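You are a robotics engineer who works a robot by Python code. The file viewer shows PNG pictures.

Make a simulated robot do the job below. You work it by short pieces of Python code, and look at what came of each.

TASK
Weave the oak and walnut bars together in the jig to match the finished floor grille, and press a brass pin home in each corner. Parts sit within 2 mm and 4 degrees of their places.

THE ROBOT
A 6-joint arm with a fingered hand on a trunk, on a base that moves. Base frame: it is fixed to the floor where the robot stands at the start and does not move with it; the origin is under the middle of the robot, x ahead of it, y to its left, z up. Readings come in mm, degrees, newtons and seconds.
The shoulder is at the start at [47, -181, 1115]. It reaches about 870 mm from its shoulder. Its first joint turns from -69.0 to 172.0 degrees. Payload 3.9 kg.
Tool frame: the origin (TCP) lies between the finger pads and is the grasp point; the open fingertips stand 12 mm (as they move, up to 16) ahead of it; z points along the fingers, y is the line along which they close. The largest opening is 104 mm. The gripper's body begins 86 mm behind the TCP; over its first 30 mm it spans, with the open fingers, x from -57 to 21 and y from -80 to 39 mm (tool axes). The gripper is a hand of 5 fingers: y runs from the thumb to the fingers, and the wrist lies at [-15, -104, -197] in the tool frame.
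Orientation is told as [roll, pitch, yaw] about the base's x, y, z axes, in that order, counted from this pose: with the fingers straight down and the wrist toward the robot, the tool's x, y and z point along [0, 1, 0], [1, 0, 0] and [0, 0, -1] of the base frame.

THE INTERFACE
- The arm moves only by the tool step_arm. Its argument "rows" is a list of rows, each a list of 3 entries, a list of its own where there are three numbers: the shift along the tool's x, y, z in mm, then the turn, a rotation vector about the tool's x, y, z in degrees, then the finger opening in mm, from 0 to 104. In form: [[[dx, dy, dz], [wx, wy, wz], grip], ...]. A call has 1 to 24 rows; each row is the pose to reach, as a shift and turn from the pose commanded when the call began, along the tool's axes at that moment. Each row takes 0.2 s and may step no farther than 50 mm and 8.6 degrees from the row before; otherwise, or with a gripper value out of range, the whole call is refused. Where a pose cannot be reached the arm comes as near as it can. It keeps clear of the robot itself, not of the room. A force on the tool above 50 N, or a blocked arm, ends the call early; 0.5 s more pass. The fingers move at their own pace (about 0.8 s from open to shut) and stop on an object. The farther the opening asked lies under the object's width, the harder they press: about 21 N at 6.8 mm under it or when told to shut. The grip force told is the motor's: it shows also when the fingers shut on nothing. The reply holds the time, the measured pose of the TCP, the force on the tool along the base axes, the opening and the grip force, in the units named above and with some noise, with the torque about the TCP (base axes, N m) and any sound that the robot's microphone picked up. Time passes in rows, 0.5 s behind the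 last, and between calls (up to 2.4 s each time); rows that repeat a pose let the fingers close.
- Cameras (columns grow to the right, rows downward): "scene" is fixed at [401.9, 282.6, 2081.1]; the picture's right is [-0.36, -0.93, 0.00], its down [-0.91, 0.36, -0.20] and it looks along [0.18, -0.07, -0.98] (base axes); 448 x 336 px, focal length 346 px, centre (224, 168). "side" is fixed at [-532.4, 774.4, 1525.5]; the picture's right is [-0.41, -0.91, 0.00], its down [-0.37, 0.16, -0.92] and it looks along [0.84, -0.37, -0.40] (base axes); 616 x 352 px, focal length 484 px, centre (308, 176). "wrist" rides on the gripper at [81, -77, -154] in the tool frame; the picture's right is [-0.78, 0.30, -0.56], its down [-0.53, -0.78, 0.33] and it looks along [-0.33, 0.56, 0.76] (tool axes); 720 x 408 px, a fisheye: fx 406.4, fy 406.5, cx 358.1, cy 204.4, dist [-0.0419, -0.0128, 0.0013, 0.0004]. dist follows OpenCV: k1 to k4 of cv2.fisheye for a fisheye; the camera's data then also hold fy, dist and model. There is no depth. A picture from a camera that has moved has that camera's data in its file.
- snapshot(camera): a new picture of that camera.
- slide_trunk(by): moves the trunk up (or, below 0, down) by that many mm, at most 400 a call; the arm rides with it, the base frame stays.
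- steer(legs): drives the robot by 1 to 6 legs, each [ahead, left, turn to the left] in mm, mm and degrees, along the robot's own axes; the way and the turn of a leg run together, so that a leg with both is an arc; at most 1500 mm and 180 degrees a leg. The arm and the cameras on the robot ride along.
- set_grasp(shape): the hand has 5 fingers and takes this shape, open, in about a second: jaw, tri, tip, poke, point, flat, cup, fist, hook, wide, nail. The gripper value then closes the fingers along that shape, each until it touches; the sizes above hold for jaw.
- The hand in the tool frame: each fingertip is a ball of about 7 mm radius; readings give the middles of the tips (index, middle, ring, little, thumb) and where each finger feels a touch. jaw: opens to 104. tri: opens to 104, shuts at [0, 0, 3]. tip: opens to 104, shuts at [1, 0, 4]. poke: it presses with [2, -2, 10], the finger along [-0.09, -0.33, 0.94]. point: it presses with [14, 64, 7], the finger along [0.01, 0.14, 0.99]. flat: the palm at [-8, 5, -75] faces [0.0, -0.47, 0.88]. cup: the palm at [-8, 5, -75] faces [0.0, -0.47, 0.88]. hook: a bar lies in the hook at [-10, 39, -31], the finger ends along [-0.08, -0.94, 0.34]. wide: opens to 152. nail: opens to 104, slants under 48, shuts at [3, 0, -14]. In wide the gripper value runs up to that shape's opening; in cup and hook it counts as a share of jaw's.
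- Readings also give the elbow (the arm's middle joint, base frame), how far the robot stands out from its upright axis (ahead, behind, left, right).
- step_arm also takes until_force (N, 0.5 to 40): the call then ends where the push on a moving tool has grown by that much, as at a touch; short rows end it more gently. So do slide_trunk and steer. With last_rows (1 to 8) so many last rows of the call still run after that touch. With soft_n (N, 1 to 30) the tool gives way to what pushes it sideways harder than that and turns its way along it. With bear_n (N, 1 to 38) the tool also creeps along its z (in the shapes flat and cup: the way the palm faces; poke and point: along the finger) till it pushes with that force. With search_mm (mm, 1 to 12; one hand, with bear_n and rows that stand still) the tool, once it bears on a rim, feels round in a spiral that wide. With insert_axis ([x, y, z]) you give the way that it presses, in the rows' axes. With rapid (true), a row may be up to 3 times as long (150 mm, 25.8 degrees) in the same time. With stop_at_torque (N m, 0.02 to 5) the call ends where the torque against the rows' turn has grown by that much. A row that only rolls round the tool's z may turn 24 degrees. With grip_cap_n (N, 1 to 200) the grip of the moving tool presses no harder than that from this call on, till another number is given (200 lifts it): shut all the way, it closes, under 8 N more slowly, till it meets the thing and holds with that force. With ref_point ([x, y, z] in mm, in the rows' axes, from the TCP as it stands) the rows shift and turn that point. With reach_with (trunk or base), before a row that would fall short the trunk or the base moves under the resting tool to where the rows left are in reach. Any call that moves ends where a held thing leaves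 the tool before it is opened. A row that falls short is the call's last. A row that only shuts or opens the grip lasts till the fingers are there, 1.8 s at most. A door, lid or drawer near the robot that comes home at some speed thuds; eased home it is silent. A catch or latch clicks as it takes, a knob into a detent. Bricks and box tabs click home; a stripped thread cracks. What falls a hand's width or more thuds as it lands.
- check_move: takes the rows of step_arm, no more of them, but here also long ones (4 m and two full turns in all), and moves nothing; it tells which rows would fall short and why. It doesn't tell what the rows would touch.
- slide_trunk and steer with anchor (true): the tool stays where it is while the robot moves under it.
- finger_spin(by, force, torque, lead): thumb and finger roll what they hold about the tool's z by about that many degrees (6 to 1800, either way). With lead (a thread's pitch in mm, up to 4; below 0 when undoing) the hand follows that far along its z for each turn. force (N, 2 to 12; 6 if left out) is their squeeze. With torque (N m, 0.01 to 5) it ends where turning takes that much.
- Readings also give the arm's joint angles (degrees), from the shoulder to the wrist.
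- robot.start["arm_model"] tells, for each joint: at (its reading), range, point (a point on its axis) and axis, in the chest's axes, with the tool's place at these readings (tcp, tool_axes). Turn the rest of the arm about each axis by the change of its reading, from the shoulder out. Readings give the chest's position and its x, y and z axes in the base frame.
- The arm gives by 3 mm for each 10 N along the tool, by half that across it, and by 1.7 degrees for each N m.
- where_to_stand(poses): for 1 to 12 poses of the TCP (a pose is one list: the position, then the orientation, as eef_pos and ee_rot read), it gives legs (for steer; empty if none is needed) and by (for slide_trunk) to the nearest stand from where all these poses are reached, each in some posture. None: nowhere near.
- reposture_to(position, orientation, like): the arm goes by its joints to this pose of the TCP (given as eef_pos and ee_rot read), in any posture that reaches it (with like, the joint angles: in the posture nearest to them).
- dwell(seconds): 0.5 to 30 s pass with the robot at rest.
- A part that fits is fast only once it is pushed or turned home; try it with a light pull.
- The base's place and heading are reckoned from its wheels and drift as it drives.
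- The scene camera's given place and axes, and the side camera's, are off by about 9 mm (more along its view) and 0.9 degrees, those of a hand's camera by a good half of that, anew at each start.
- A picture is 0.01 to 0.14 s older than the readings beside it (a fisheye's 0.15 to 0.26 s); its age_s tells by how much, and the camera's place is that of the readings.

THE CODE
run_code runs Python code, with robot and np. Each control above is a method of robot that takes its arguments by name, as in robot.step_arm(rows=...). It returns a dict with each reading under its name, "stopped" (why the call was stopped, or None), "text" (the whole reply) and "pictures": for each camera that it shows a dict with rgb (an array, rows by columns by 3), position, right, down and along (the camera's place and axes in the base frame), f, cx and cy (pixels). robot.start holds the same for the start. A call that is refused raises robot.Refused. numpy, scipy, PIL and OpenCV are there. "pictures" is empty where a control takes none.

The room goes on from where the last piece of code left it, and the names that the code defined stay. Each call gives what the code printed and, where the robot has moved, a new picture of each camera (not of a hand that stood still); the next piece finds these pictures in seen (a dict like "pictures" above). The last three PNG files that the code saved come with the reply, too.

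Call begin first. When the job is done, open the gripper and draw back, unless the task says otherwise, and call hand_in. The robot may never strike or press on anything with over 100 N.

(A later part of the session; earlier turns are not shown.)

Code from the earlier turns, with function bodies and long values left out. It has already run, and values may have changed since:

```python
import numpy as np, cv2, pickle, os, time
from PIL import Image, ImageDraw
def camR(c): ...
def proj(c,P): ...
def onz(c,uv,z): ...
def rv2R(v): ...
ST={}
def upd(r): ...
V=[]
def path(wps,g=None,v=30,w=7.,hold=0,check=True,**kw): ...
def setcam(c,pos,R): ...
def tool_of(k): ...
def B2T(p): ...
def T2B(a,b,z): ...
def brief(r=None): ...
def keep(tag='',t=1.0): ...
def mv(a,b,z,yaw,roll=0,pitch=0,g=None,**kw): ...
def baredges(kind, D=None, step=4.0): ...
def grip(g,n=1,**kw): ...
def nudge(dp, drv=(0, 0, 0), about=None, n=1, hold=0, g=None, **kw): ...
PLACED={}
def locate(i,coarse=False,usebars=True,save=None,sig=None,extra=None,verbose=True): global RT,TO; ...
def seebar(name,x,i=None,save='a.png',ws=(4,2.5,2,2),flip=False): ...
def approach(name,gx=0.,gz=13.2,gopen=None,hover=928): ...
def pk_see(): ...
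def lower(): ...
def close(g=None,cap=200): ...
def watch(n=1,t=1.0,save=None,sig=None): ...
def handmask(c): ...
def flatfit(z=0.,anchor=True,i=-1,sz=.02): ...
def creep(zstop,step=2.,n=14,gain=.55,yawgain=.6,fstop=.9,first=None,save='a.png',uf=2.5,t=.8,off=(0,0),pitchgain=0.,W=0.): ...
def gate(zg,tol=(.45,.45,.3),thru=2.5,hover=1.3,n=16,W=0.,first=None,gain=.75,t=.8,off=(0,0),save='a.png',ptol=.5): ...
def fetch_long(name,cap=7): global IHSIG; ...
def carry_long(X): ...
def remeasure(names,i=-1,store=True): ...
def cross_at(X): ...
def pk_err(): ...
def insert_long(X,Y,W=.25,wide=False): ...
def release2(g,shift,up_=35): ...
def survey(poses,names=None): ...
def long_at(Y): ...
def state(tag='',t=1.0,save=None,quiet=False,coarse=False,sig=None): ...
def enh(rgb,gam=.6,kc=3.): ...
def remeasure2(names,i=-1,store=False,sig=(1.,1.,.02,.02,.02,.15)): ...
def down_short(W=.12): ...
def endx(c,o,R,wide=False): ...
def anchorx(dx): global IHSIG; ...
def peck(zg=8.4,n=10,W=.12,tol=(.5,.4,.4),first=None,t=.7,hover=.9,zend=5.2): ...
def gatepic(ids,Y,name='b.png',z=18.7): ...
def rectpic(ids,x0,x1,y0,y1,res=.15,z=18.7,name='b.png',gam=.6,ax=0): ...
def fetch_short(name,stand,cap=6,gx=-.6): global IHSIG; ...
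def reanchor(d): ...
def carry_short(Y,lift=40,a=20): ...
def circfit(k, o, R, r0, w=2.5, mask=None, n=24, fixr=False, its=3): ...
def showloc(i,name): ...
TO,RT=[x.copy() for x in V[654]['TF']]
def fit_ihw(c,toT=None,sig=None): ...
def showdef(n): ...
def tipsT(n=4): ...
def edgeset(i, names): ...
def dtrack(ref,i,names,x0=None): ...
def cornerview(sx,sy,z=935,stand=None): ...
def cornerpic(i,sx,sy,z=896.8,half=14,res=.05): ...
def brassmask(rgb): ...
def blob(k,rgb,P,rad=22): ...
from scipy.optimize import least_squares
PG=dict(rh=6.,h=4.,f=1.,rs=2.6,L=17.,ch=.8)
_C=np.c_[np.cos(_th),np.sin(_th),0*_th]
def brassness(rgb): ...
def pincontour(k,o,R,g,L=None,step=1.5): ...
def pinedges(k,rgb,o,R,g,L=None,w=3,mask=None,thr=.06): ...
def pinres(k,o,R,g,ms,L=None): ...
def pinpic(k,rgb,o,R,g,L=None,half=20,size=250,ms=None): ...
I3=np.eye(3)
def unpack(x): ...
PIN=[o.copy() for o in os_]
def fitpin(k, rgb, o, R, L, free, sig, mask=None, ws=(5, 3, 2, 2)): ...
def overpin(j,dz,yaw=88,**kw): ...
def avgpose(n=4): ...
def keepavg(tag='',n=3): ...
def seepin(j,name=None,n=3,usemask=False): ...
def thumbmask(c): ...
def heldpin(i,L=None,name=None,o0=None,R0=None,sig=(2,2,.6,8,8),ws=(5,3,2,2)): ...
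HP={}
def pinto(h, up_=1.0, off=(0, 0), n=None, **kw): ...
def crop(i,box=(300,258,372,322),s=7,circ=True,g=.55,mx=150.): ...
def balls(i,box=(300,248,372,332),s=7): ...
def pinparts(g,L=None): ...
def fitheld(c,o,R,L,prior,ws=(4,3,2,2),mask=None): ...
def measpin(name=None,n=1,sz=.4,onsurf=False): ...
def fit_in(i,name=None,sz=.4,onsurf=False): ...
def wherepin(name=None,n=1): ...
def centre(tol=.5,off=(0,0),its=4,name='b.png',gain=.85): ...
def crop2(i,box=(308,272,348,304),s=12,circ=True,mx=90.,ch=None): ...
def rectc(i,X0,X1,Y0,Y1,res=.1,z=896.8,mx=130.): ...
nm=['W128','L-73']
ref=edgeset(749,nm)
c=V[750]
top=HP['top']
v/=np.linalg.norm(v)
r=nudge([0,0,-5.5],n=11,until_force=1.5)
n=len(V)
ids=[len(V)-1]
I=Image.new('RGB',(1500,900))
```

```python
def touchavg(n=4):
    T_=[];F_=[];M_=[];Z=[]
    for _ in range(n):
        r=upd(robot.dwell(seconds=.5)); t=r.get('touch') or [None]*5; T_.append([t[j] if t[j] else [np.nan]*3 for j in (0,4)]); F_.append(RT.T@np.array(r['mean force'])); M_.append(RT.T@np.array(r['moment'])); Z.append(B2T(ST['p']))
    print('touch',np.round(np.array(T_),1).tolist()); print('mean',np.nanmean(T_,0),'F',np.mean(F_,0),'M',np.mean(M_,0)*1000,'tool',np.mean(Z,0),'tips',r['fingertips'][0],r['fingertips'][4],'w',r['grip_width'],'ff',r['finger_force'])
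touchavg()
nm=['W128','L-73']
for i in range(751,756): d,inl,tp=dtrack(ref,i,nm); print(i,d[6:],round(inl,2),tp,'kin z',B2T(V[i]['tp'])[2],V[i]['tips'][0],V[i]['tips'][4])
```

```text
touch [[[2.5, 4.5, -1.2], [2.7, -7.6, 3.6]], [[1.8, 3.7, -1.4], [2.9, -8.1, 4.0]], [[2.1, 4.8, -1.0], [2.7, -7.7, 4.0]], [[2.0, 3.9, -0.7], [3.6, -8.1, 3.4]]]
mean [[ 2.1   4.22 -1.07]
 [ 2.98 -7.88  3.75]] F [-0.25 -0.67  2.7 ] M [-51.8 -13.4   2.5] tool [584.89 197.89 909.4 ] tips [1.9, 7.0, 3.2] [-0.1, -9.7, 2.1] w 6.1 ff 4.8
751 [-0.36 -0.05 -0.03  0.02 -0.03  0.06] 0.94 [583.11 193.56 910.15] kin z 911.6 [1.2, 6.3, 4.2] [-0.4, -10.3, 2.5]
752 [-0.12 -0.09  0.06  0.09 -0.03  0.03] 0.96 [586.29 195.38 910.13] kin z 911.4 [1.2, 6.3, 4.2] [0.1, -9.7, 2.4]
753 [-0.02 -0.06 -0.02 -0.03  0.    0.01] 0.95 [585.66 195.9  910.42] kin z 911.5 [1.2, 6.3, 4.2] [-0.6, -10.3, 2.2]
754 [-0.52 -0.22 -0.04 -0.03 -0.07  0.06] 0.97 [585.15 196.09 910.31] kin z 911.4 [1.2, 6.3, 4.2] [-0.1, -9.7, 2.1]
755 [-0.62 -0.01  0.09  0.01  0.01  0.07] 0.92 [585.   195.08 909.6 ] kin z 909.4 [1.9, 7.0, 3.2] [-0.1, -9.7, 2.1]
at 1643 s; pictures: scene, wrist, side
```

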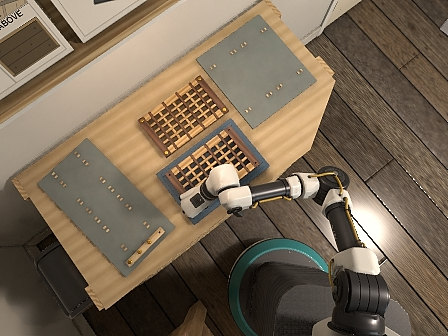

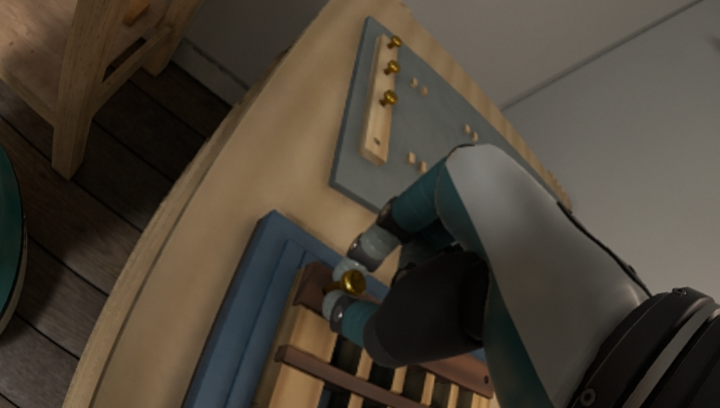

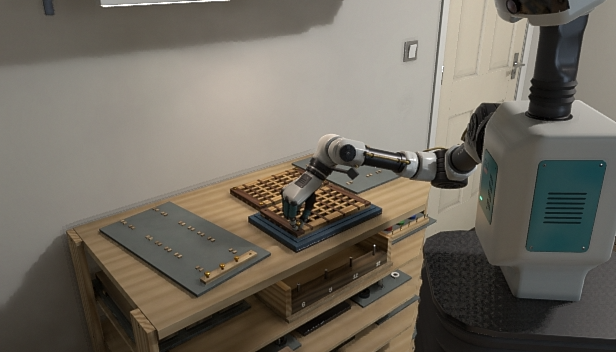

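```python
nudge([0,0,6],n=3,hold=1); wherepin('a.png'); touchavg(2)
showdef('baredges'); 
for n in ('BAR','BARS','DIM','KINDS','GB'):
    if n in globals(): print(n,globals()[n])
for kd in ('On','Ln','Lw','Wn','Ww'):
    E=baredges(kd); print(kd,E[:,:3].min(0),E[:,:3].max(0))
```

```text
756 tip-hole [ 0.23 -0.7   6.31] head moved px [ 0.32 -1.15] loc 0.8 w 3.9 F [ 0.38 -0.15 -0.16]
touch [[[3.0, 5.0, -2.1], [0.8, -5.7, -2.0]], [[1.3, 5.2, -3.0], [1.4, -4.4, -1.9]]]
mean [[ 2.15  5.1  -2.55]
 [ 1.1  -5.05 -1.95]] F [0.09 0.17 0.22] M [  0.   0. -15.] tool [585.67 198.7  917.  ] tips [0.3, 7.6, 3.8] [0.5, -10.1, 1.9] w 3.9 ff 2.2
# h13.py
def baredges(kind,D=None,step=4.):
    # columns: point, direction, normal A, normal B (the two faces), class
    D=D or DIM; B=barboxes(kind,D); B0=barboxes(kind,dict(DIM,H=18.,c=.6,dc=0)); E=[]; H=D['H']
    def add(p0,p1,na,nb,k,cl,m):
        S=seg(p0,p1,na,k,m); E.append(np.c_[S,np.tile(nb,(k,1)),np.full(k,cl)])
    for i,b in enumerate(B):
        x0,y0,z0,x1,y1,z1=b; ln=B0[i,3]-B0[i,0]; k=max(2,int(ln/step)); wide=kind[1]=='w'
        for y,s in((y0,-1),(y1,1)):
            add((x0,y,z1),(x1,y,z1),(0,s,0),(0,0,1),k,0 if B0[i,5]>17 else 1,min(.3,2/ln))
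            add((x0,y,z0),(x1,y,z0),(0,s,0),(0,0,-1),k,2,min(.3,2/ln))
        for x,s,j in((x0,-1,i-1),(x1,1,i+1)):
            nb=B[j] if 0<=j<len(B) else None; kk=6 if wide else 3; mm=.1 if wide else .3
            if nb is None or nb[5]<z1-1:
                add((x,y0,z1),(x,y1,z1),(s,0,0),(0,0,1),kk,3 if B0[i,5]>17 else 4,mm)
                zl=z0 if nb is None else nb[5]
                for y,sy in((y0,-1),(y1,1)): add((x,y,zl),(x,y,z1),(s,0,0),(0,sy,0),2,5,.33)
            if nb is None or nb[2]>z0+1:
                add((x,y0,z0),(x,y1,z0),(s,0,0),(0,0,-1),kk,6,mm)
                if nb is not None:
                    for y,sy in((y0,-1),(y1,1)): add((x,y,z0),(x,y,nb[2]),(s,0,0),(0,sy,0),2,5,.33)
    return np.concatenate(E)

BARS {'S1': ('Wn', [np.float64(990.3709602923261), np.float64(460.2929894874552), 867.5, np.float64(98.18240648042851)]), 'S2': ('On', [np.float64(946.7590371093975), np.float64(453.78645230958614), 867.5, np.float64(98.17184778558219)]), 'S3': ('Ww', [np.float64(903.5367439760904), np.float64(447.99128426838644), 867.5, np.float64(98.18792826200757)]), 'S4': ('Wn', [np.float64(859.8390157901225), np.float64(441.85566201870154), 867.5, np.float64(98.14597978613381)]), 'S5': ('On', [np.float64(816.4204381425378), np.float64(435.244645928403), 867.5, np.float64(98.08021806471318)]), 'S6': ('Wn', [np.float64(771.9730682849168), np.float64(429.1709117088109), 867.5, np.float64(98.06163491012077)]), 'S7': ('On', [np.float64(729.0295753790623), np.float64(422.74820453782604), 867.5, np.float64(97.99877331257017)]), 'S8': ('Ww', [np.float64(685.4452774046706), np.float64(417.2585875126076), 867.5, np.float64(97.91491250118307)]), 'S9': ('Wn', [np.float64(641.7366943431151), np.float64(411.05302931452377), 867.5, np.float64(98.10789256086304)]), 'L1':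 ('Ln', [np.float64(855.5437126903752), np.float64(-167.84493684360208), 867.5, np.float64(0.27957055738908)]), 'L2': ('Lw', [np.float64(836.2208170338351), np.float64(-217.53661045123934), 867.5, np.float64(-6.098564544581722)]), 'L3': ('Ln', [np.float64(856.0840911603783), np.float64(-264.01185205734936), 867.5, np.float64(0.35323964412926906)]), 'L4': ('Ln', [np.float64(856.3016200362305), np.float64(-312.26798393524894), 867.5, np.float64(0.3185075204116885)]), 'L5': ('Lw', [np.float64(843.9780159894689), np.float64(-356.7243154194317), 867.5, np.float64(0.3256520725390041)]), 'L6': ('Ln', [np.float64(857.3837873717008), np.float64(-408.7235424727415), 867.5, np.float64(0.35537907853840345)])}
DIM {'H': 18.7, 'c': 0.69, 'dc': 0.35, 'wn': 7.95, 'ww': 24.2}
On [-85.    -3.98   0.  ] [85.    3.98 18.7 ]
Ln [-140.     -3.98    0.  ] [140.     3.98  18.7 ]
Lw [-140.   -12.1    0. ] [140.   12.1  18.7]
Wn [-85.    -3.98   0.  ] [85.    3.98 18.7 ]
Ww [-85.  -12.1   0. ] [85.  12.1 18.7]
at 1647 s; pictures: scene, wrist, side, a.png
```

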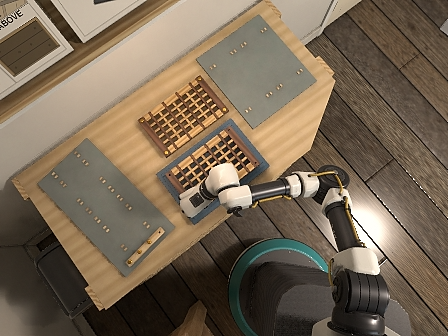

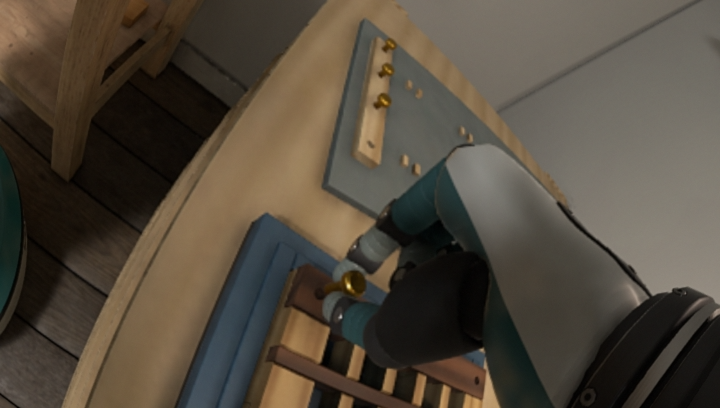

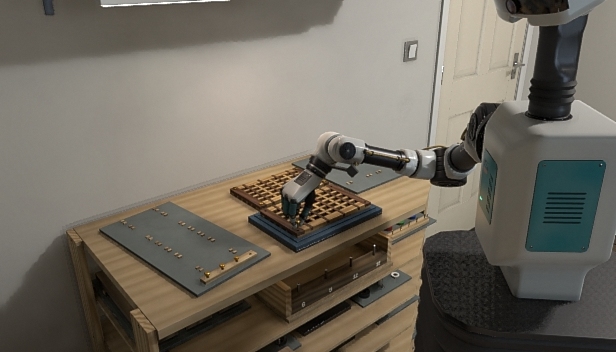

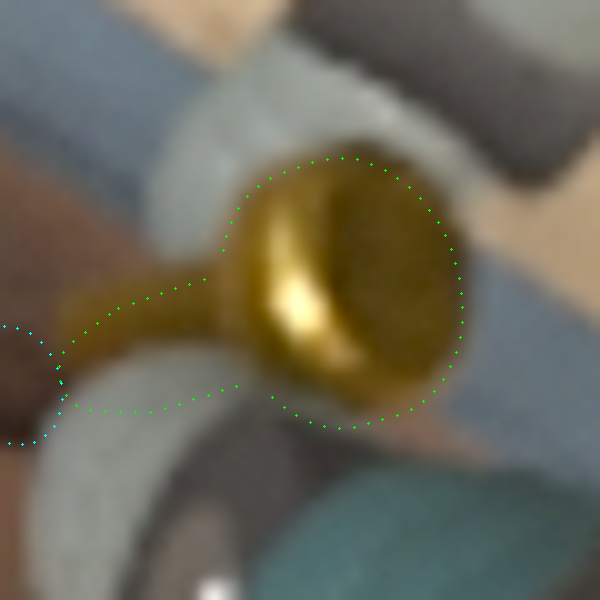

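```python
nudge([0,0,14],n=4)
R=ST['R']; path([(T2B(590,260,932),R),(T2B(598.5,341,915),R)],v=12)
i=keepavg('pinheld',3); c=V[i]; brief(); print(ST['r']['fingertips'])
HP['H']=np.array([596.6,340.,877.5]); c['kT']=c['ka']
print(circfit(dict(c['ka'],rgb=c['rgb']),HP['H'],I3,2.9,w=5))
crop(i,(280,250,380,330),10).save('a.png')
```

```text
t 1652.8 T [599.06 339.99 914.9 ] rpy [-5.   -4.8  88.89] F [ 0.14  0.59 -0.7 ] M [ 0.02  0.01 -0.02] w 3.9 ff 3.2 stop None {'mean force': [0.19, 0.19, -0.12], 'touch': [[1.3, 5.0, -2.1], None, None, None, [1.2, -5.3, -2.6]]}
[[0.3, 7.6, 3.8], [-8.1, -3.1, -53.0], [-24.8, -5.9, -61.0], [-36.0, -6.9, -67.6], [0.5, -10.1, 1.9]]
(array([ 1.09, -0.34]), np.float64(3.2373373604651037), 21, 24)
at 1653 s; pictures: scene, wrist, side, a.png
```

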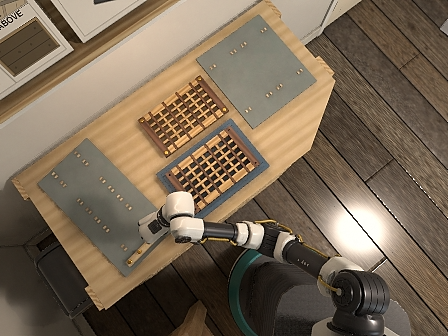

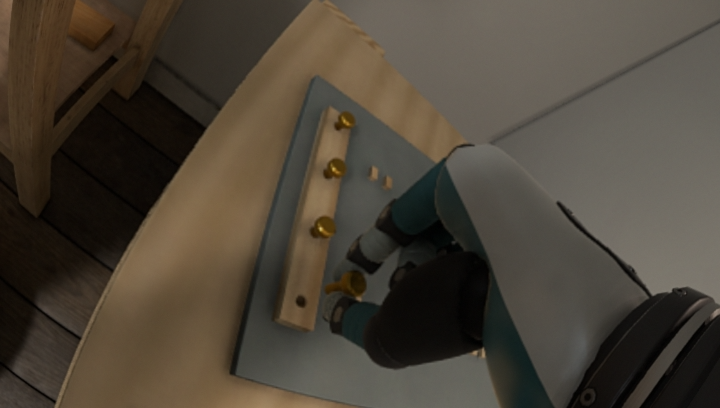

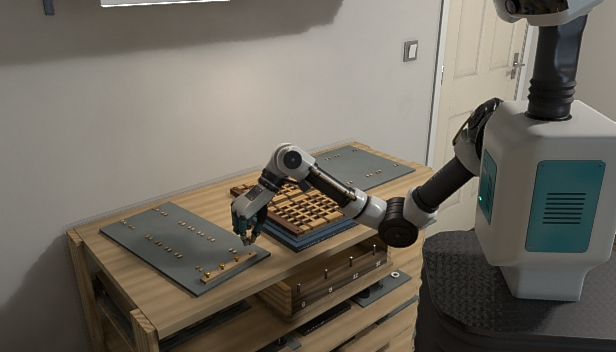

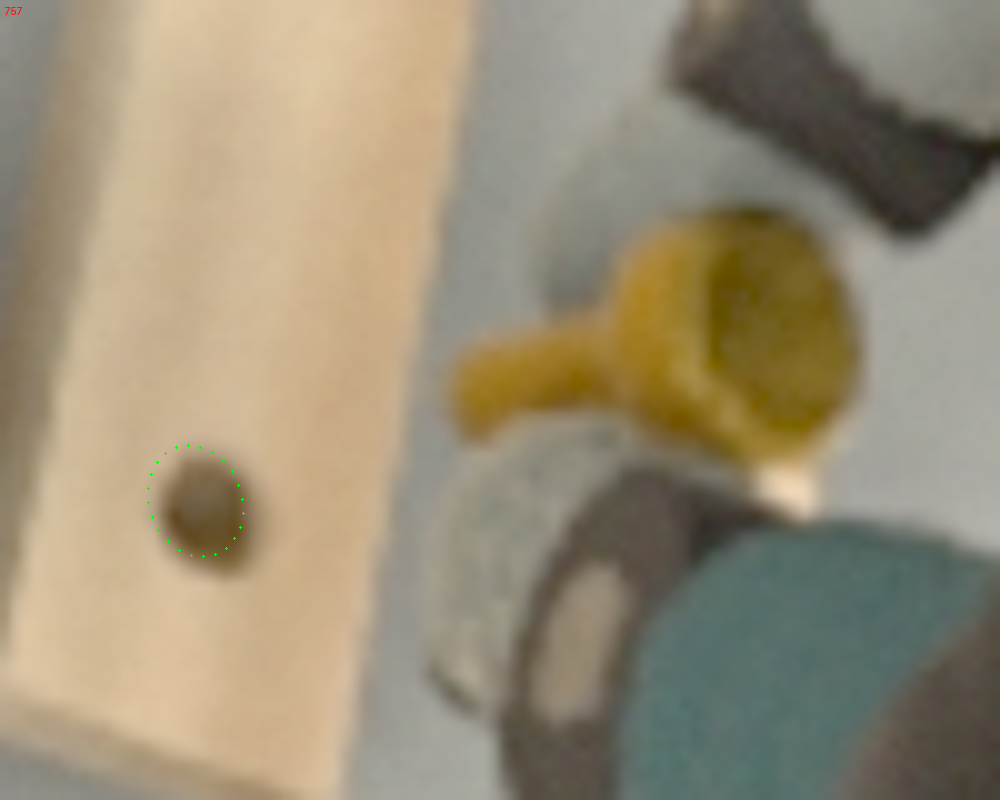

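```python
def tm2(i):
    m=np.zeros((408,720),'u1'); cv2.fillPoly(m,[np.array([[318,308],[322,298],[328,293],[335,289],[344,289],[350,293],[356,295],[370,303],[370,340],[318,340]],'i4')],1); return m>0
items=[]
c=V[757]; c['kT']=c['ka']
o=c['pa']+c['Ra']@HP['o']; R=c['Ra']@HP['R']; z0=o[2]
o,R,ms,inl,rms=fitheld(c,o,R,17,lambda o,R:[(o[2]-z0)/.2],mask=tm2(757)); items.append([757,o,R,None,tm2(757)])
c=V[735]; z0=c['pa'][2]-1; o,R,ms,inl,rms=fitheld(c,np.array([597.9,342.6,z0]),I3,17,lambda o,R:[(o[2]-z0)/.2]); items.append([735,o,R,None,thumbmask(c)])
for i,js in ((757,(1,2,3)),(735,(1,2,3)),(733,(0,1,2)),(731,(0,1,2))):
    for j in js:
        o,R,ms,inl=fitpin(V[i]['ka'],V[i]['rgb'],np.r_[PIN[j][:2]+([-1,1] if j else [0,0]),889.25],I3,8.3,(0,1),(4,4)); items.append([i,o,I3,8.3,None])
nI=len(items)
def un(x):
    g=dict(rh=x[0],h=x[1],f=x[2],rs=x[3],rt=x[4],cl=x[5],L=x[6]); out=[]
    for a,(i,o,R,L,m) in enumerate(items):
        d=x[8+4*a:12+4*a]
        out.append((V[i],o+[d[0],d[1],0],(rv2R(np.radians([d[2],d[3],0]))@R),g if L is None else dict(g,rt=g['rs'],cl=1.),x[6] if L is None else x[7],m))
    return g,out
x0=np.r_[6.2,3.8,.8,2.7,2.2,2.,17,8.3,np.zeros(4*nI)]; sg=np.r_[1,1,.5,.5,.6,1,4,2,np.concatenate([[3,3,10,10] if it[3] is None else [3,3,1.5,1.5] for it in items])]; x=x0.copy()
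for w in (3,2,2):
    g,out=un(x); MS=[pinedges(c['ka'],c['rgb'],o,R,g_,L,w=w,mask=m) for c,o,R,g_,L,m in out]
    def f(x):
        r=np.concatenate([pinres(c['ka'],o,R,g_,ms,L) for (c,o,R,g_,L,m),ms in zip(un(x)[1],MS)])/.35
        return np.r_[np.sign(r)*np.sqrt(2*(np.sqrt(1+r*r)-1)),(x-x0)/sg]
    s=least_squares(f,x,x_scale=sg,max_nfev=10); x=s.x
g,out=un(x); print({k:round(v,2) for k,v in g.items()},x[7],'sd',np.sqrt(np.diag(np.linalg.inv(s.jac.T@s.jac)))[:8])
I=Image.new('RGB',(1500,1000))
for a in range(6):
    c,o,R,g_,L,m=out[[0,1,2,3,8,9][a]]; I.paste(pinpic(c['ka'],c['rgb'],o,R,g_,L,half=27,size=500,ms=MS[[0,1,2,3,8,9][a]]),(500*(a%3),500*(a//3)))
    if a<2: print(np.degrees([-np.arcsin(R[1,2]),np.arcsin(R[0,2])]),c['Ra'].T@(o-c['pa']))
I.save('a.png')
```

```text
{'rh': np.float64(6.07), 'h': np.float64(4.23), 'f': np.float64(1.1), 'rs': np.float64(2.67), 'rt': np.float64(2.41), 'cl': np.float64(2.04), 'L': np.float64(16.07)} 8.600145845860663 sd [0.03 0.19 0.29 0.04 0.22 0.73 0.59 0.13]
[1.41 2.52] [ 0.39  1.21 -8.56]
[-3.96  0.3 ] [0.51 1.8  1.11]
at 1653 s; pictures: a.png
```

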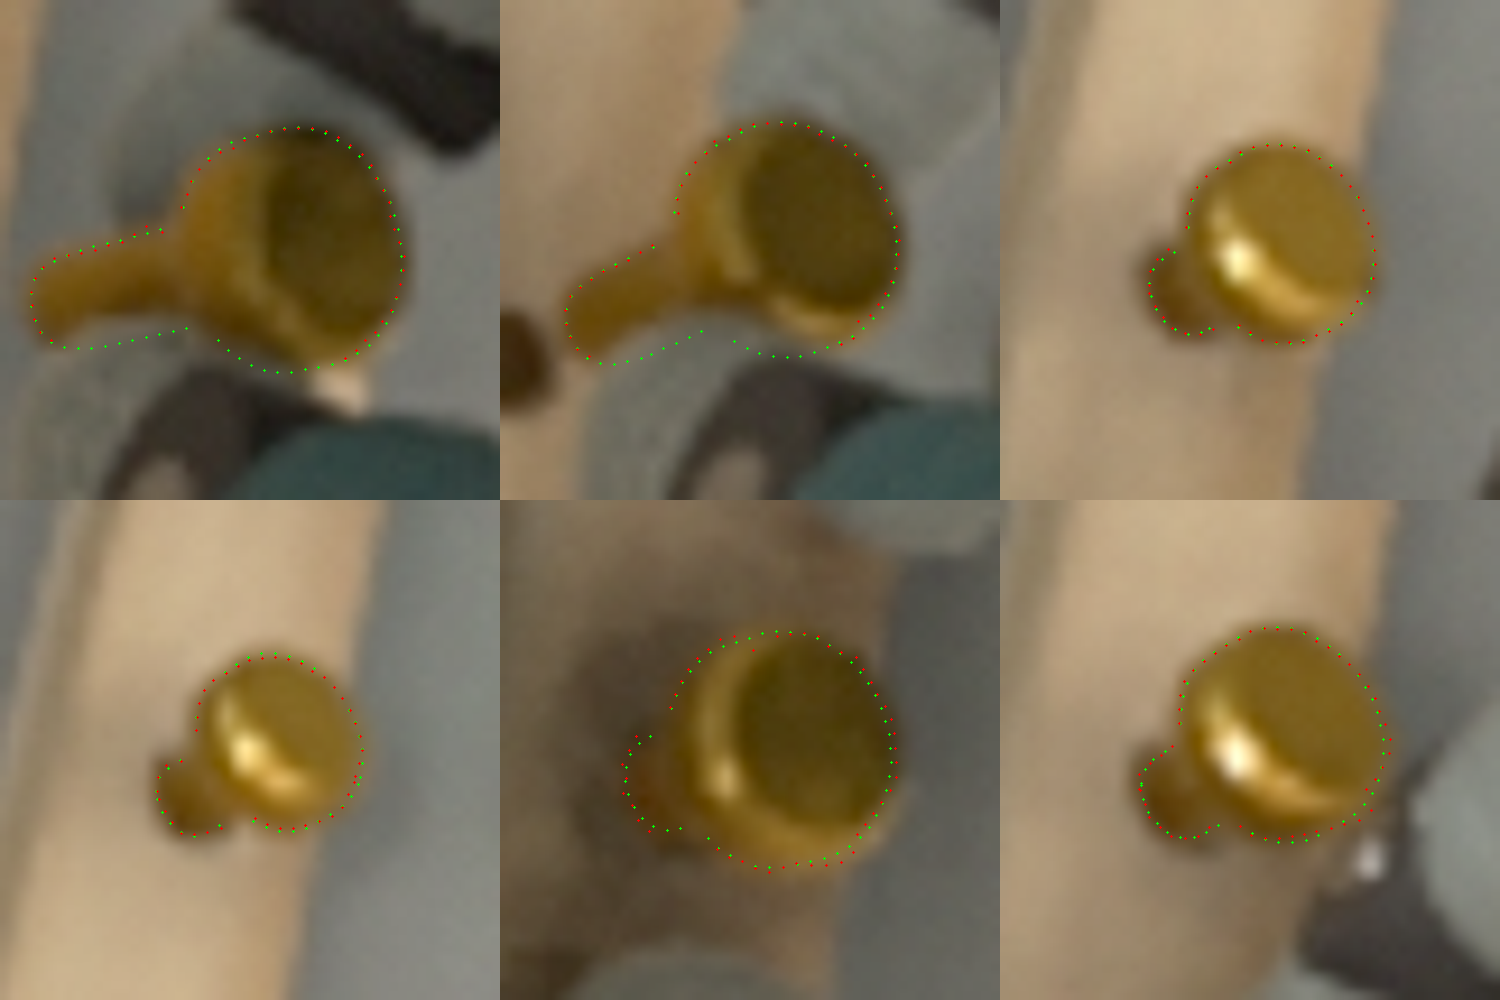

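```python
open('h48.py','w').write('''
PG.update(rh=6.07,h=4.2,f=1.1,rs=2.65,rt=2.35,cl=1.5); PL=15.9
PGH=dict(PG,rt=PG['rs'],cl=1.); LM={}
def thumbmask(c):
    m=np.zeros((408,720),'u1'); cv2.fillPoly(m,[np.array([[316,308],[321,298],[328,292],[335,289],[344,289],[350,293],[356,295],[370,303],[370,340],[316,340]],'i4')],1); return m>0
def locpins(i,js=None):
    c=V[i]; k0=c['ka']; js=list(LM) if js is None else js; piv=c['pa']; d=np.zeros(6); sig=np.array([3,3,.5,.12,.12,.15])
    def kk(d): Rd=rv2R(np.radians(d[3:])); return setcam(k0,piv+d[:3]+Rd@(k0['position']-piv),Rd@camR(k0))
    hm=handmask(c)
    for w in (5,3,2):
        MS=[pinedges(kk(d),c['rgb'],LM[j],I3,PGH,8.6,w=w,mask=hm) for j in js]
        def f(d):
            r=np.concatenate([pinres(kk(d),LM[j],I3,PGH,ms,8.6) for j,ms in zip(js,MS) if len(ms[0])])/(.5 if w<5 else 1.5)
            return np.r_[np.sign(r)*np.sqrt(2*np.log1p(r*r/2)),d/sig]
        d=least_squares(f,d,x_scale=sig,max_nfev=10).x
    c['kT']=kk(d); c['inl']=np.mean(np.abs(f(d)[:-6])<1.2); return c['kT']
def anyloc(i):
    c=V[i]; k=locpins(i) if HP.get('where')=='holder' else locate(i,verbose=False)
    if c['inl']>.55:
        p,R=tool_of(k); c['pa']=p; c['Ra']=R; c['ka']=k
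def showpin(i,name,ms=None,half=32):
    c=V[i]; o,R=HP['top'],HP['Rt']@HP['R']; s=10
    x,y=338,288; im=Image.fromarray((np.clip(c['rgb']/170.,0,1)**.7*255).astype('u1')).crop((x-half,y-half,x+half,y+half)).resize((2*half*s,2*half*s),Image.BICUBIC); dr=ImageDraw.Draw(im)
    for P,col in ((pincontour(c['ka'],o,R,PG,PL)[0],(0,255,0)),(proj(c['ka'],HP['H']+3.1*_C[::2]),(0,255,255))):
        for u in (P+.5-[x-half,y-half])*s: dr.ellipse([u[0]-1,u[1]-1,u[0]+1,u[1]+1],fill=col)
    dr.text((5,5),str(i),fill=(255,0,0))
    if name: im.save(name)
    return im
def setHP(c,o,R):
    HP['o']=c['Ra'].T@(o-c['pa']); HP['R']=c['Ra'].T@R; HP.update(top=o,tip=o+R@[0,0,-PG['h']-PL],ax=R[:,2],tool=c['pa'],Rt=c['Ra'])
def seeheld(name=None,n=1,fit=True,prior=None,i=None,ws=(4,3,2,2)):
    if i is None: i=keepavg('pinheld',n); anyloc(i)
    c=V[i]; o=c['pa']+c['Ra']@HP['o']; R=c['Ra']@HP['R']; z0=HP['o'][2]; ex=''
    if fit:
        pr=prior or (lambda o,R:[((c['Ra'].T@(o-c['pa']))[2]-z0)/.1])
        o,R,ms,inl,rms=fitheld(c,o,R,PL,pr,ws=ws); ex='fit %.2f n%d'%(inl,len(ms[0]))
    else:
        ms=pinedges(c['ka'],c['rgb'],o,R,PG,PL,w=3,mask=thumbmask(c)); r=pinres(c['ka'],o,R,PG,ms,PL); q=ms[2]==0
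        ex='head px %s'%np.linalg.lstsq(ms[1][q],-r[q],rcond=None)[0] if q.sum()>5 else 'HEAD LOST'
    setHP(c,o,R); ax=HP['ax']
    print(i,'tilt',np.degrees([-np.arcsin(ax[1]),np.arcsin(ax[0])]),'tip-hole',HP['tip']-HP['H'],'top',HP['o'],ex,'loc %.2f z %.1f'%(c['inl'],c['pa'][2]),'w',c['w'],'F',ST['F'])
    if name: showpin(i,name)
    return i
def pinto(h,up_=1.,off=(0,0),n=None,**kw):
    ax=HP['ax']; rv=np.cross(ax,[0,0,1.]); rv=rv/max(np.linalg.norm(rv),1e-9)*np.degrees(np.arccos(ax[2]))*up_
    d=HP['H']+[off[0],off[1],h]-HP['tip']; n=n or int(max(2,np.ceil(np.linalg.norm(rv)/3),np.ceil(np.linalg.norm(d)/4)))
    return nudge(d,rv,about=B2T(ST['p'])+HP['tip']-HP['tool'],n=n,**kw)
'''); exec(open('h48.py').read())
for j,a in ((1,2),(2,3),(3,4)):
    c=V[757]; pg=dict(PG); PG.update(PGH); LM[j]=fitpin(c['ka'],c['rgb'],out[a][1],I3,8.6,(0,1),(4,4))[0]; PG.update(pg)
ZH=889.25-4.2-8.6; cf=circfit(dict(c['ka'],rgb=c['rgb']),np.array([597.7,339.7,ZH]),I3,3.1,w=4); print(cf); HP['H']=np.array([597.7+cf[0][0],339.7+cf[0][1],ZH]); HP['where']='holder'; print(LM,HP['H'])
setHP(c,out[0][1],out[0][2]); c['inl']=1
pinto(8,up_=0,hold=1); seeheld('a.png')
```

```text
(array([0.54, 0.45]), np.float64(3.2560978073359186), 21, 24)
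{1: array([592.01, 383.68, 889.25]), 2: array([585.79, 427.19, 889.25]), 3: array([579.52, 470.52, 889.25])} [598.24 340.15 876.45]
758 tilt [ 2.57 11.69] tip-hole [-3.26 -0.03  9.39] top [-1.29  2.06 -8.58] fit 0.94 n50 loc 0.97 z 896.7 w 6.7 F [-0.04 -0.01  0.16]
at 1656 s; pictures: scene, wrist, side, a.png
```

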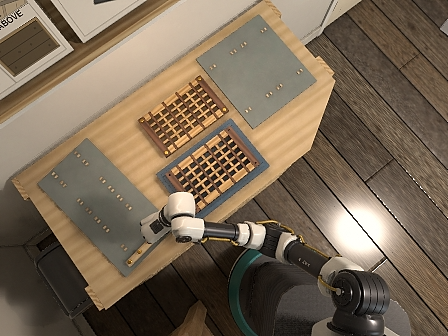

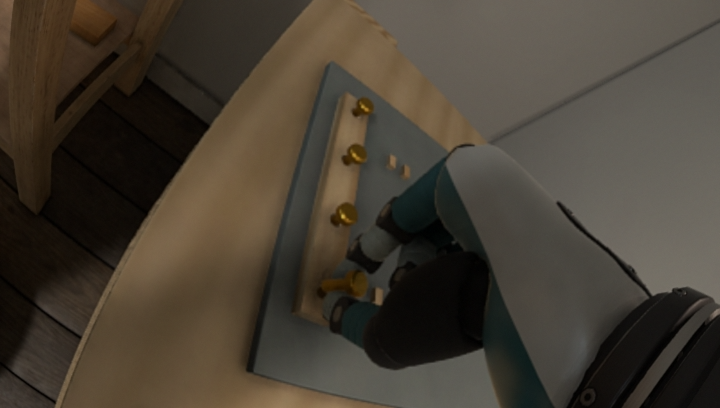

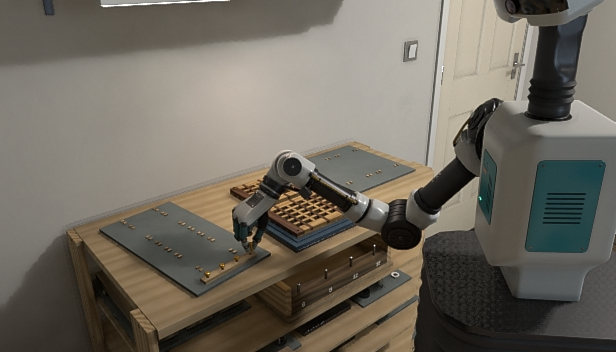

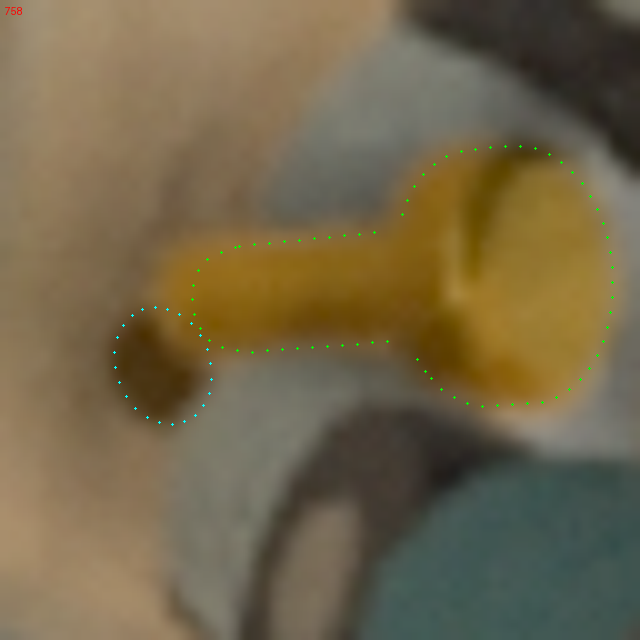

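```python
r=upd(robot.dwell(seconds=.5)); w=r['grip_width']; g=float(np.clip(w+3.1,8.8,10.2)); print(w,g)
r=grip(g,n=3); brief(r); i=keepavg('hang',1); anyloc(i); c=V[i]; print(c['tips'][0],c['tips'][4],c['w']); setHP(c,c['pa']+c['Ra']@HP['o']-[0,0,5],I3); showpin(i,'a.png',half=40)
```

```text
1.6 8.8
t 1657.6 T [599.99 338.84 896.5 ] rpy [-5.   -4.8  88.89] F [-0.64 -0.49 -0.1 ] M [0.02 0.   0.01] w 7.9 ff 0.0 stop None {'mean force': [0.15, -0.19, 0.0]}
[1.1, 11.3, 3.1] [-0.2, -12.7, 2.9] 8.0
at 1659 s; pictures: scene, wrist, side, a.png
```

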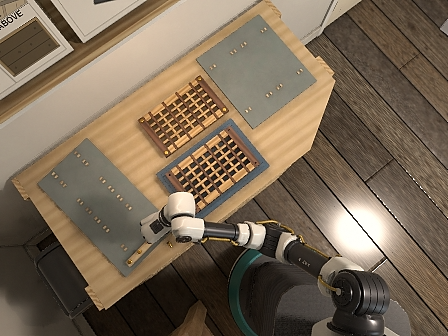

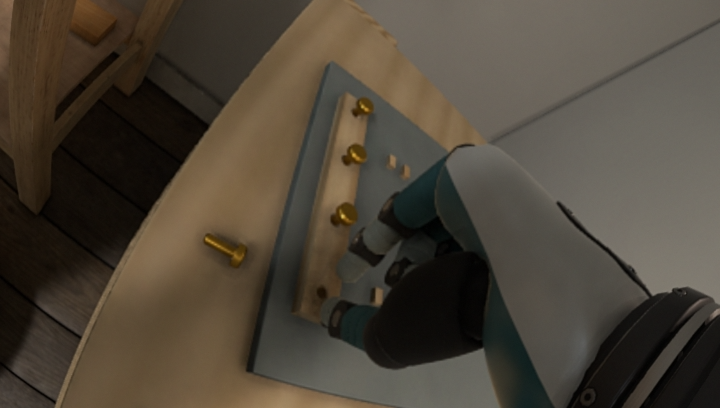

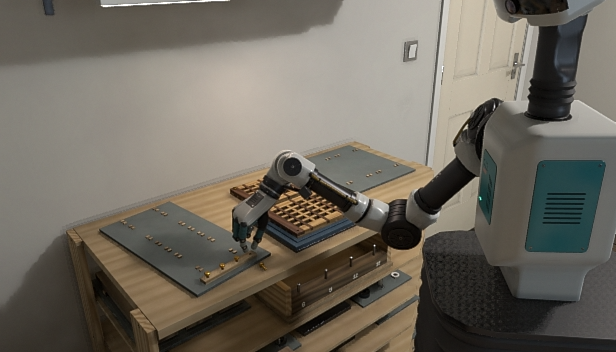

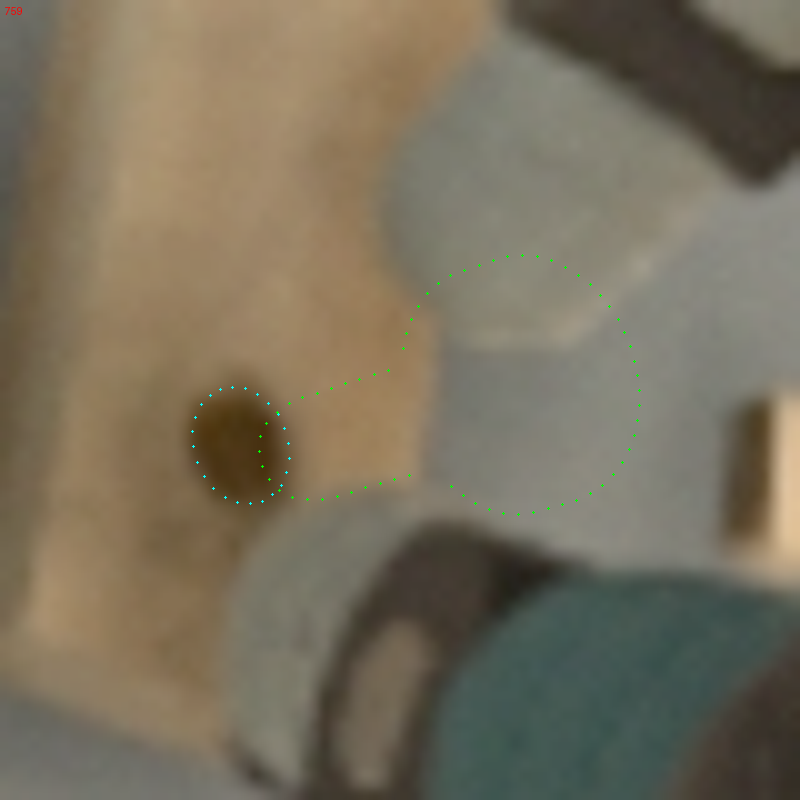

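```python
HP['where']='holder'; nudge([0,0,25],n=3,g=28)
ids=[]
for p in [(585,370,925,88),(600,400,915,88),(560,340,925,88),(590,350,925,60),(560,380,925,60)]:
    mv(*p); i=keepavg('lying',2); ids.append(i)
I=Image.new('RGB',(1500,1000))
for a,i in enumerate(ids):
    c=V[i]; uv=proj(c['ka'],[548,352,868]); b=blob(c['ka'],c['rgb'],[548,352,868],rad=60); print(i,uv,b, onz(c['ka'],b[1],868) if b else None)
    x,y=np.round(uv).astype(int); I.paste(Image.fromarray((np.clip(c['rgb']/200.,0,1)**.7*255).astype('u1')).crop((x-50,y-50,x+50,y+50)).resize((500,500),Image.BICUBIC),(500*(a%3),500*(a//3)))
I.save('a.png')
```

```text
760 [228.67 306.65] (np.float64(22.420517108063375), array([214.32, 323.87]), np.int32(520)) [544.41 339.3  868.  ]
761 [184.03 334.77] (np.float64(23.85555644886956), array([172.47, 355.64]), np.int32(600)) [546.62 339.2  868.  ]
762 [284.75 275.45] (np.float64(21.94829479640508), array([272.76, 293.84]), np.int32(445)) [545.42 337.97 868.  ]
763 [224.13 301.4 ] (np.float64(25.49747808216983), array([225.11, 326.88]), np.int32(511)) [547.31 337.84 868.  ]
764 [283.71 353.18] (np.float64(21.44816885550809), array([281.99, 374.56]), np.int32(454)) [545.21 339.47 868.  ]
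at 1672 s; pictures: scene, wrist, side, a.png
```

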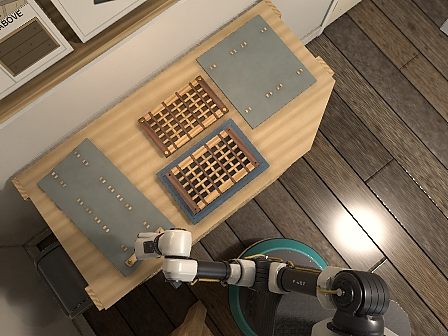

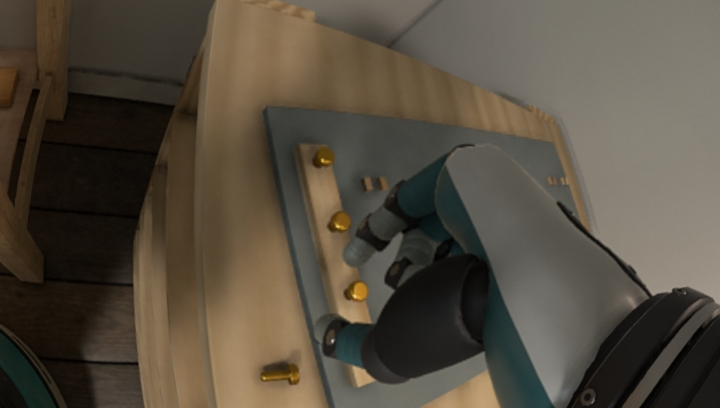

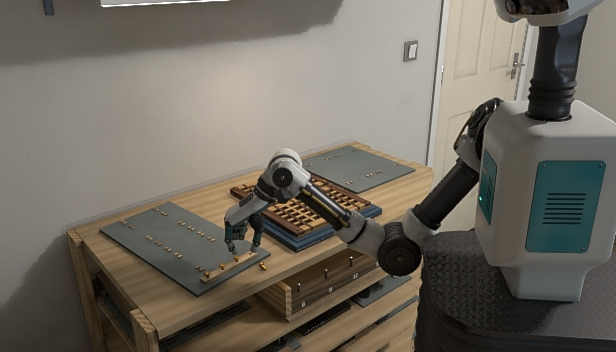

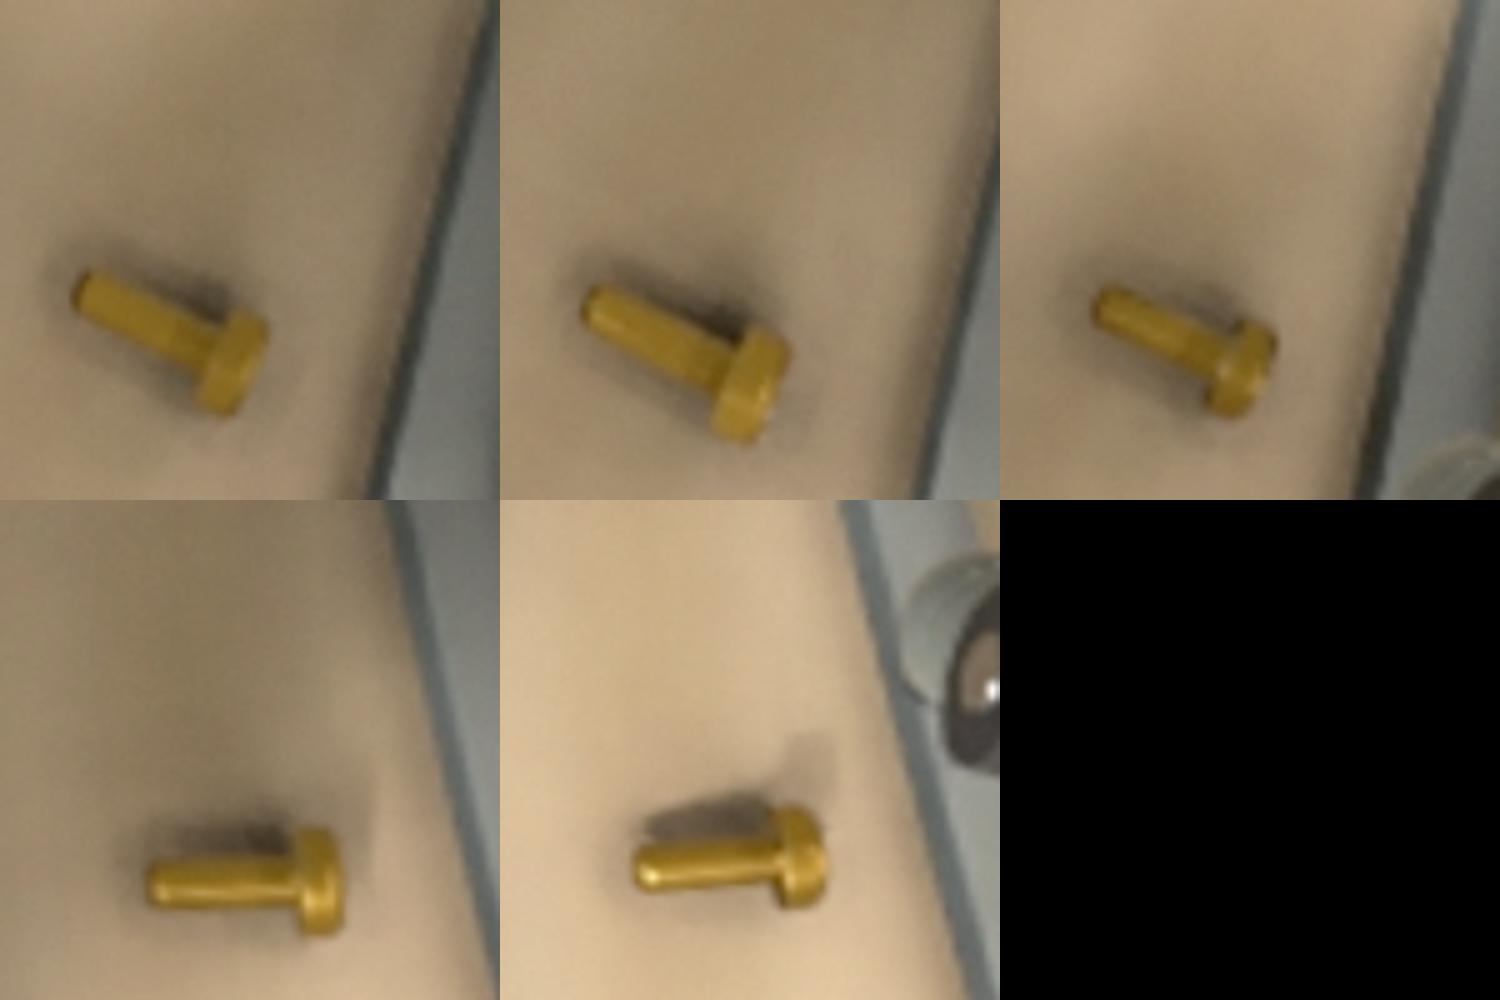

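```python
K0=[V[i]['ka'] for i in ids]
def Raxis(az,el):  # pin axis (tip -> head) at this azimuth and elevation
    return rv2R([0,0,np.radians(az)])@rv2R([0,np.radians(90-el),0])
def un(x):
    g=dict(rh=x[0],h=x[1],f=x[2],rs=x[3],rt=x[4],cl=x[5],L=x[6]); ks=[]
    for a,k in enumerate(K0):
        d=x[12+6*a:18+6*a]; ks.append(setcam(k,k['position']+d[:3],rv2R(np.radians(d[3:]))@camR(k)))
    return g,x[7:10],Raxis(x[10],x[11]),ks
x0=np.r_[6.07,4.2,1.1,2.6,2.,1.,16,554,338,868,-6,12,np.zeros(6*len(ids))]; sg=np.r_[1,1,.5,.5,.6,.7,3,6,6,5,15,2,np.tile([.6,.6,.4,.08,.08,.1],len(ids))]; x=x0.copy()
for w in (7,5,3,2,2):
    g,o,R,ks=un(x); MS=[pinedges(k,V[i]['rgb'],o,R,g,g['L'],w=w) for k,i in zip(ks,ids)]
    def f(x):
        g,o,R,ks=un(x); r=np.concatenate([pinres(k,o,R,g,ms,g['L']) for k,ms in zip(ks,MS)])/(.3 if w<4 else 2)
        return np.r_[np.sign(r)*np.sqrt(2*(np.sqrt(1+r*r)-1)),(x-x0)/(sg if w<4 else np.r_[sg[:7]*.05,sg[7:]])]
    s=least_squares(f,x,x_scale=sg,max_nfev=10); x=s.x
g,o,R,ks=un(x); print({k:round(float(v),2) for k,v in g.items()},o,x[10:12],'sd',np.sqrt(np.diag(np.linalg.inv(s.jac.T@s.jac)))[:12]); print(x[12:].reshape(-1,6))
P=np.concatenate(pinparts(g))@R.T+o; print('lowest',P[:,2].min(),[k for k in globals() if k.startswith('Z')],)
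LY=dict(o=o.copy(),az=x[10],el=x[11],g=g)
I=Image.new('RGB',(1500,1000))
for a,i in enumerate(ids): I.paste(pinpic(ks[a],V[i]['rgb'],o,R,g,g['L'],half=36,size=500,ms=MS[a]),(500*(a%3),500*(a//3)))
I.save('a.png')
```

```text
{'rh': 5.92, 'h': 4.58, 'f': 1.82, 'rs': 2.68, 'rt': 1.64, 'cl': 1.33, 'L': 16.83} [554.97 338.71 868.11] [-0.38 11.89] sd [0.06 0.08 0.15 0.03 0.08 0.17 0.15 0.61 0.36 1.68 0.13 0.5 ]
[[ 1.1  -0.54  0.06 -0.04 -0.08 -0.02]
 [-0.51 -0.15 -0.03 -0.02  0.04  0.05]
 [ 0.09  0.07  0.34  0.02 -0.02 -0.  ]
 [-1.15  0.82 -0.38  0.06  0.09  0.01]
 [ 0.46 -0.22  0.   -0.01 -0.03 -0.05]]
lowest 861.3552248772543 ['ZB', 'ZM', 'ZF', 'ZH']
at 1672 s; pictures: a.png
```

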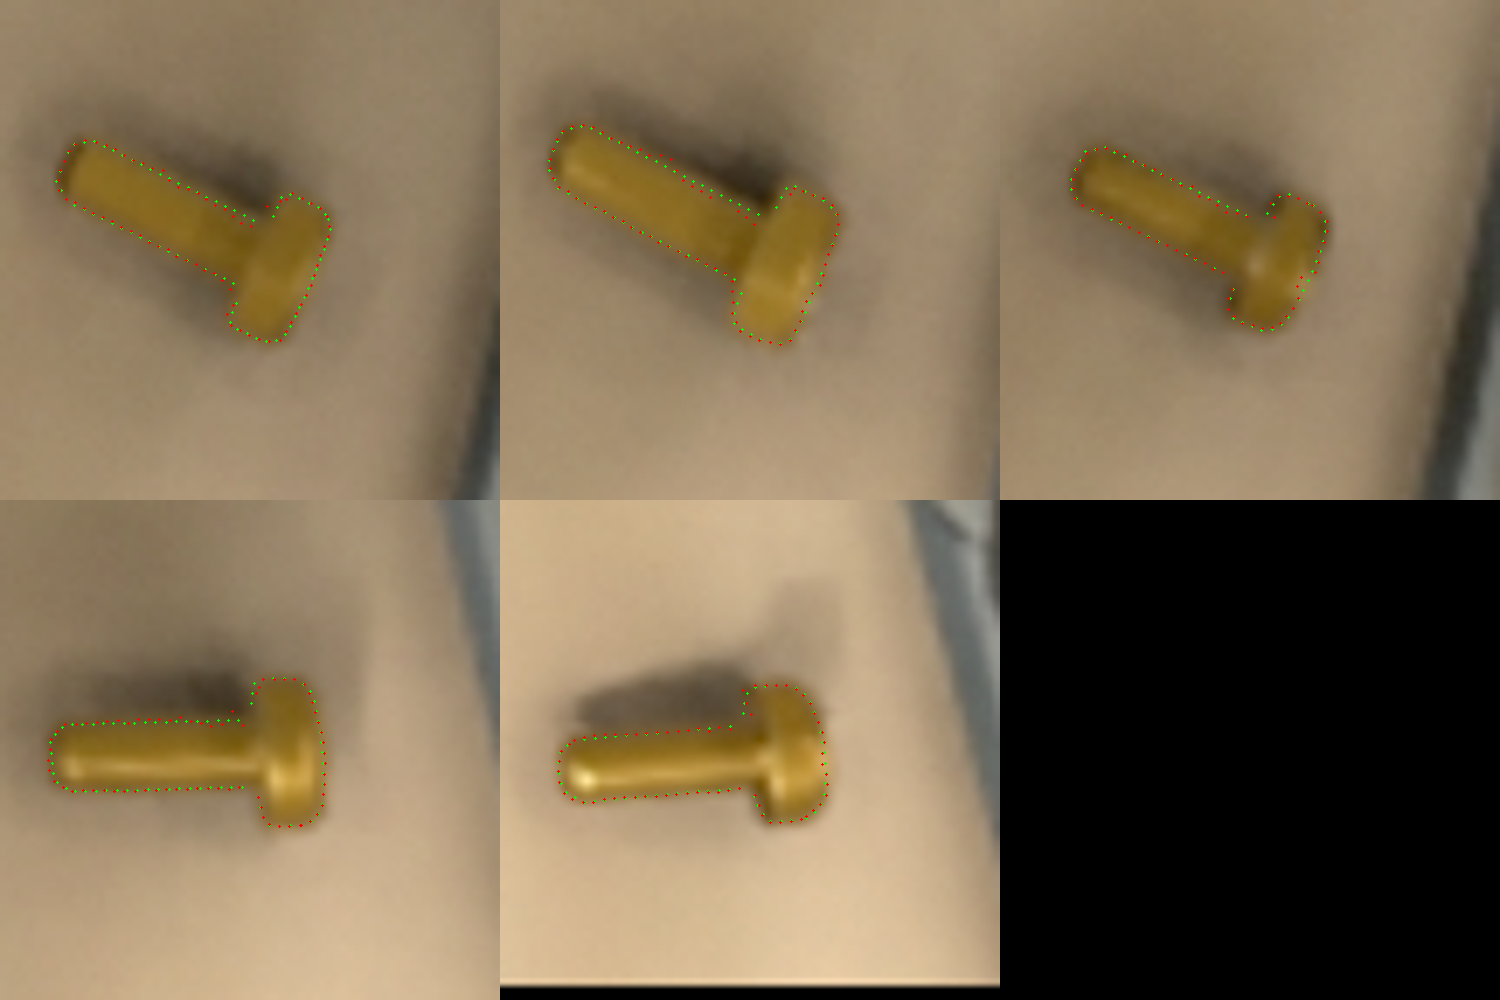

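```python
PG.update(rh=5.98,h=4.45,f=1.6,rs=2.66,rt=1.7,cl=1.3); PL=16.8; PGH=dict(PG,rt=PG['rs'],cl=1.)
mv(640,400,950,88); r=upd(robot.set_grasp(shape='tri')); ST['g']=104
I=Image.new('RGB',(1500,1000)); a=0
for g in (30,18,12,8,4,0):
    grip(g,n=3,grip_cap_n=4); i=keep('tri',.5); print(g,V[i]['w'],V[i]['tips'])
    I.paste(Image.fromarray((np.clip(V[i]['rgb']/200.,0,1)**.7*255).astype('u1')).crop((290,210,415,335)).resize((500,500),Image.BICUBIC),(500*(a%3),500*(a//3))); a+=1
I.save('a.png')
```

```text
30 30.1 [[8.9, 21.8, 3.6], [-8.9, 21.8, 4.1], [-25.0, -6.1, -55.2], [-36.4, -8.0, -62.2], [0.7, -23.4, 2.9]]
18 20.1 [[9.0, 16.0, 2.9], [-9.1, 15.9, 4.3], [-25.1, -7.5, -56.6], [-36.4, -8.0, -62.2], [0.8, -17.2, 2.1]]
12 13.5 [[7.9, 13.0, 3.3], [-8.8, 12.9, 3.9], [-24.7, -6.8, -54.5], [-37.3, -8.3, -61.8], [-0.4, -14.4, 2.6]]
8 6.6 [[7.0, 11.6, 4.2], [-8.8, 11.3, 4.3], [-25.1, -7.0, -56.8], [-35.9, -7.9, -62.1], [-0.2, -11.8, 4.2]]
4 2.6 [[8.7, 9.0, 4.5], [-8.9, 9.2, 4.1], [-25.3, -7.1, -55.0], [-36.7, -8.5, -62.0], [0.3, -8.3, 3.0]]
0 0.1 [[9.2, 3.4, 4.5], [-8.1, 3.9, 3.5], [-24.9, -6.5, -61.9], [-35.5, -6.7, -68.8], [0.5, -4.9, 3.3]]
at 1686 s; pictures: scene, wrist, side, a.png
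```

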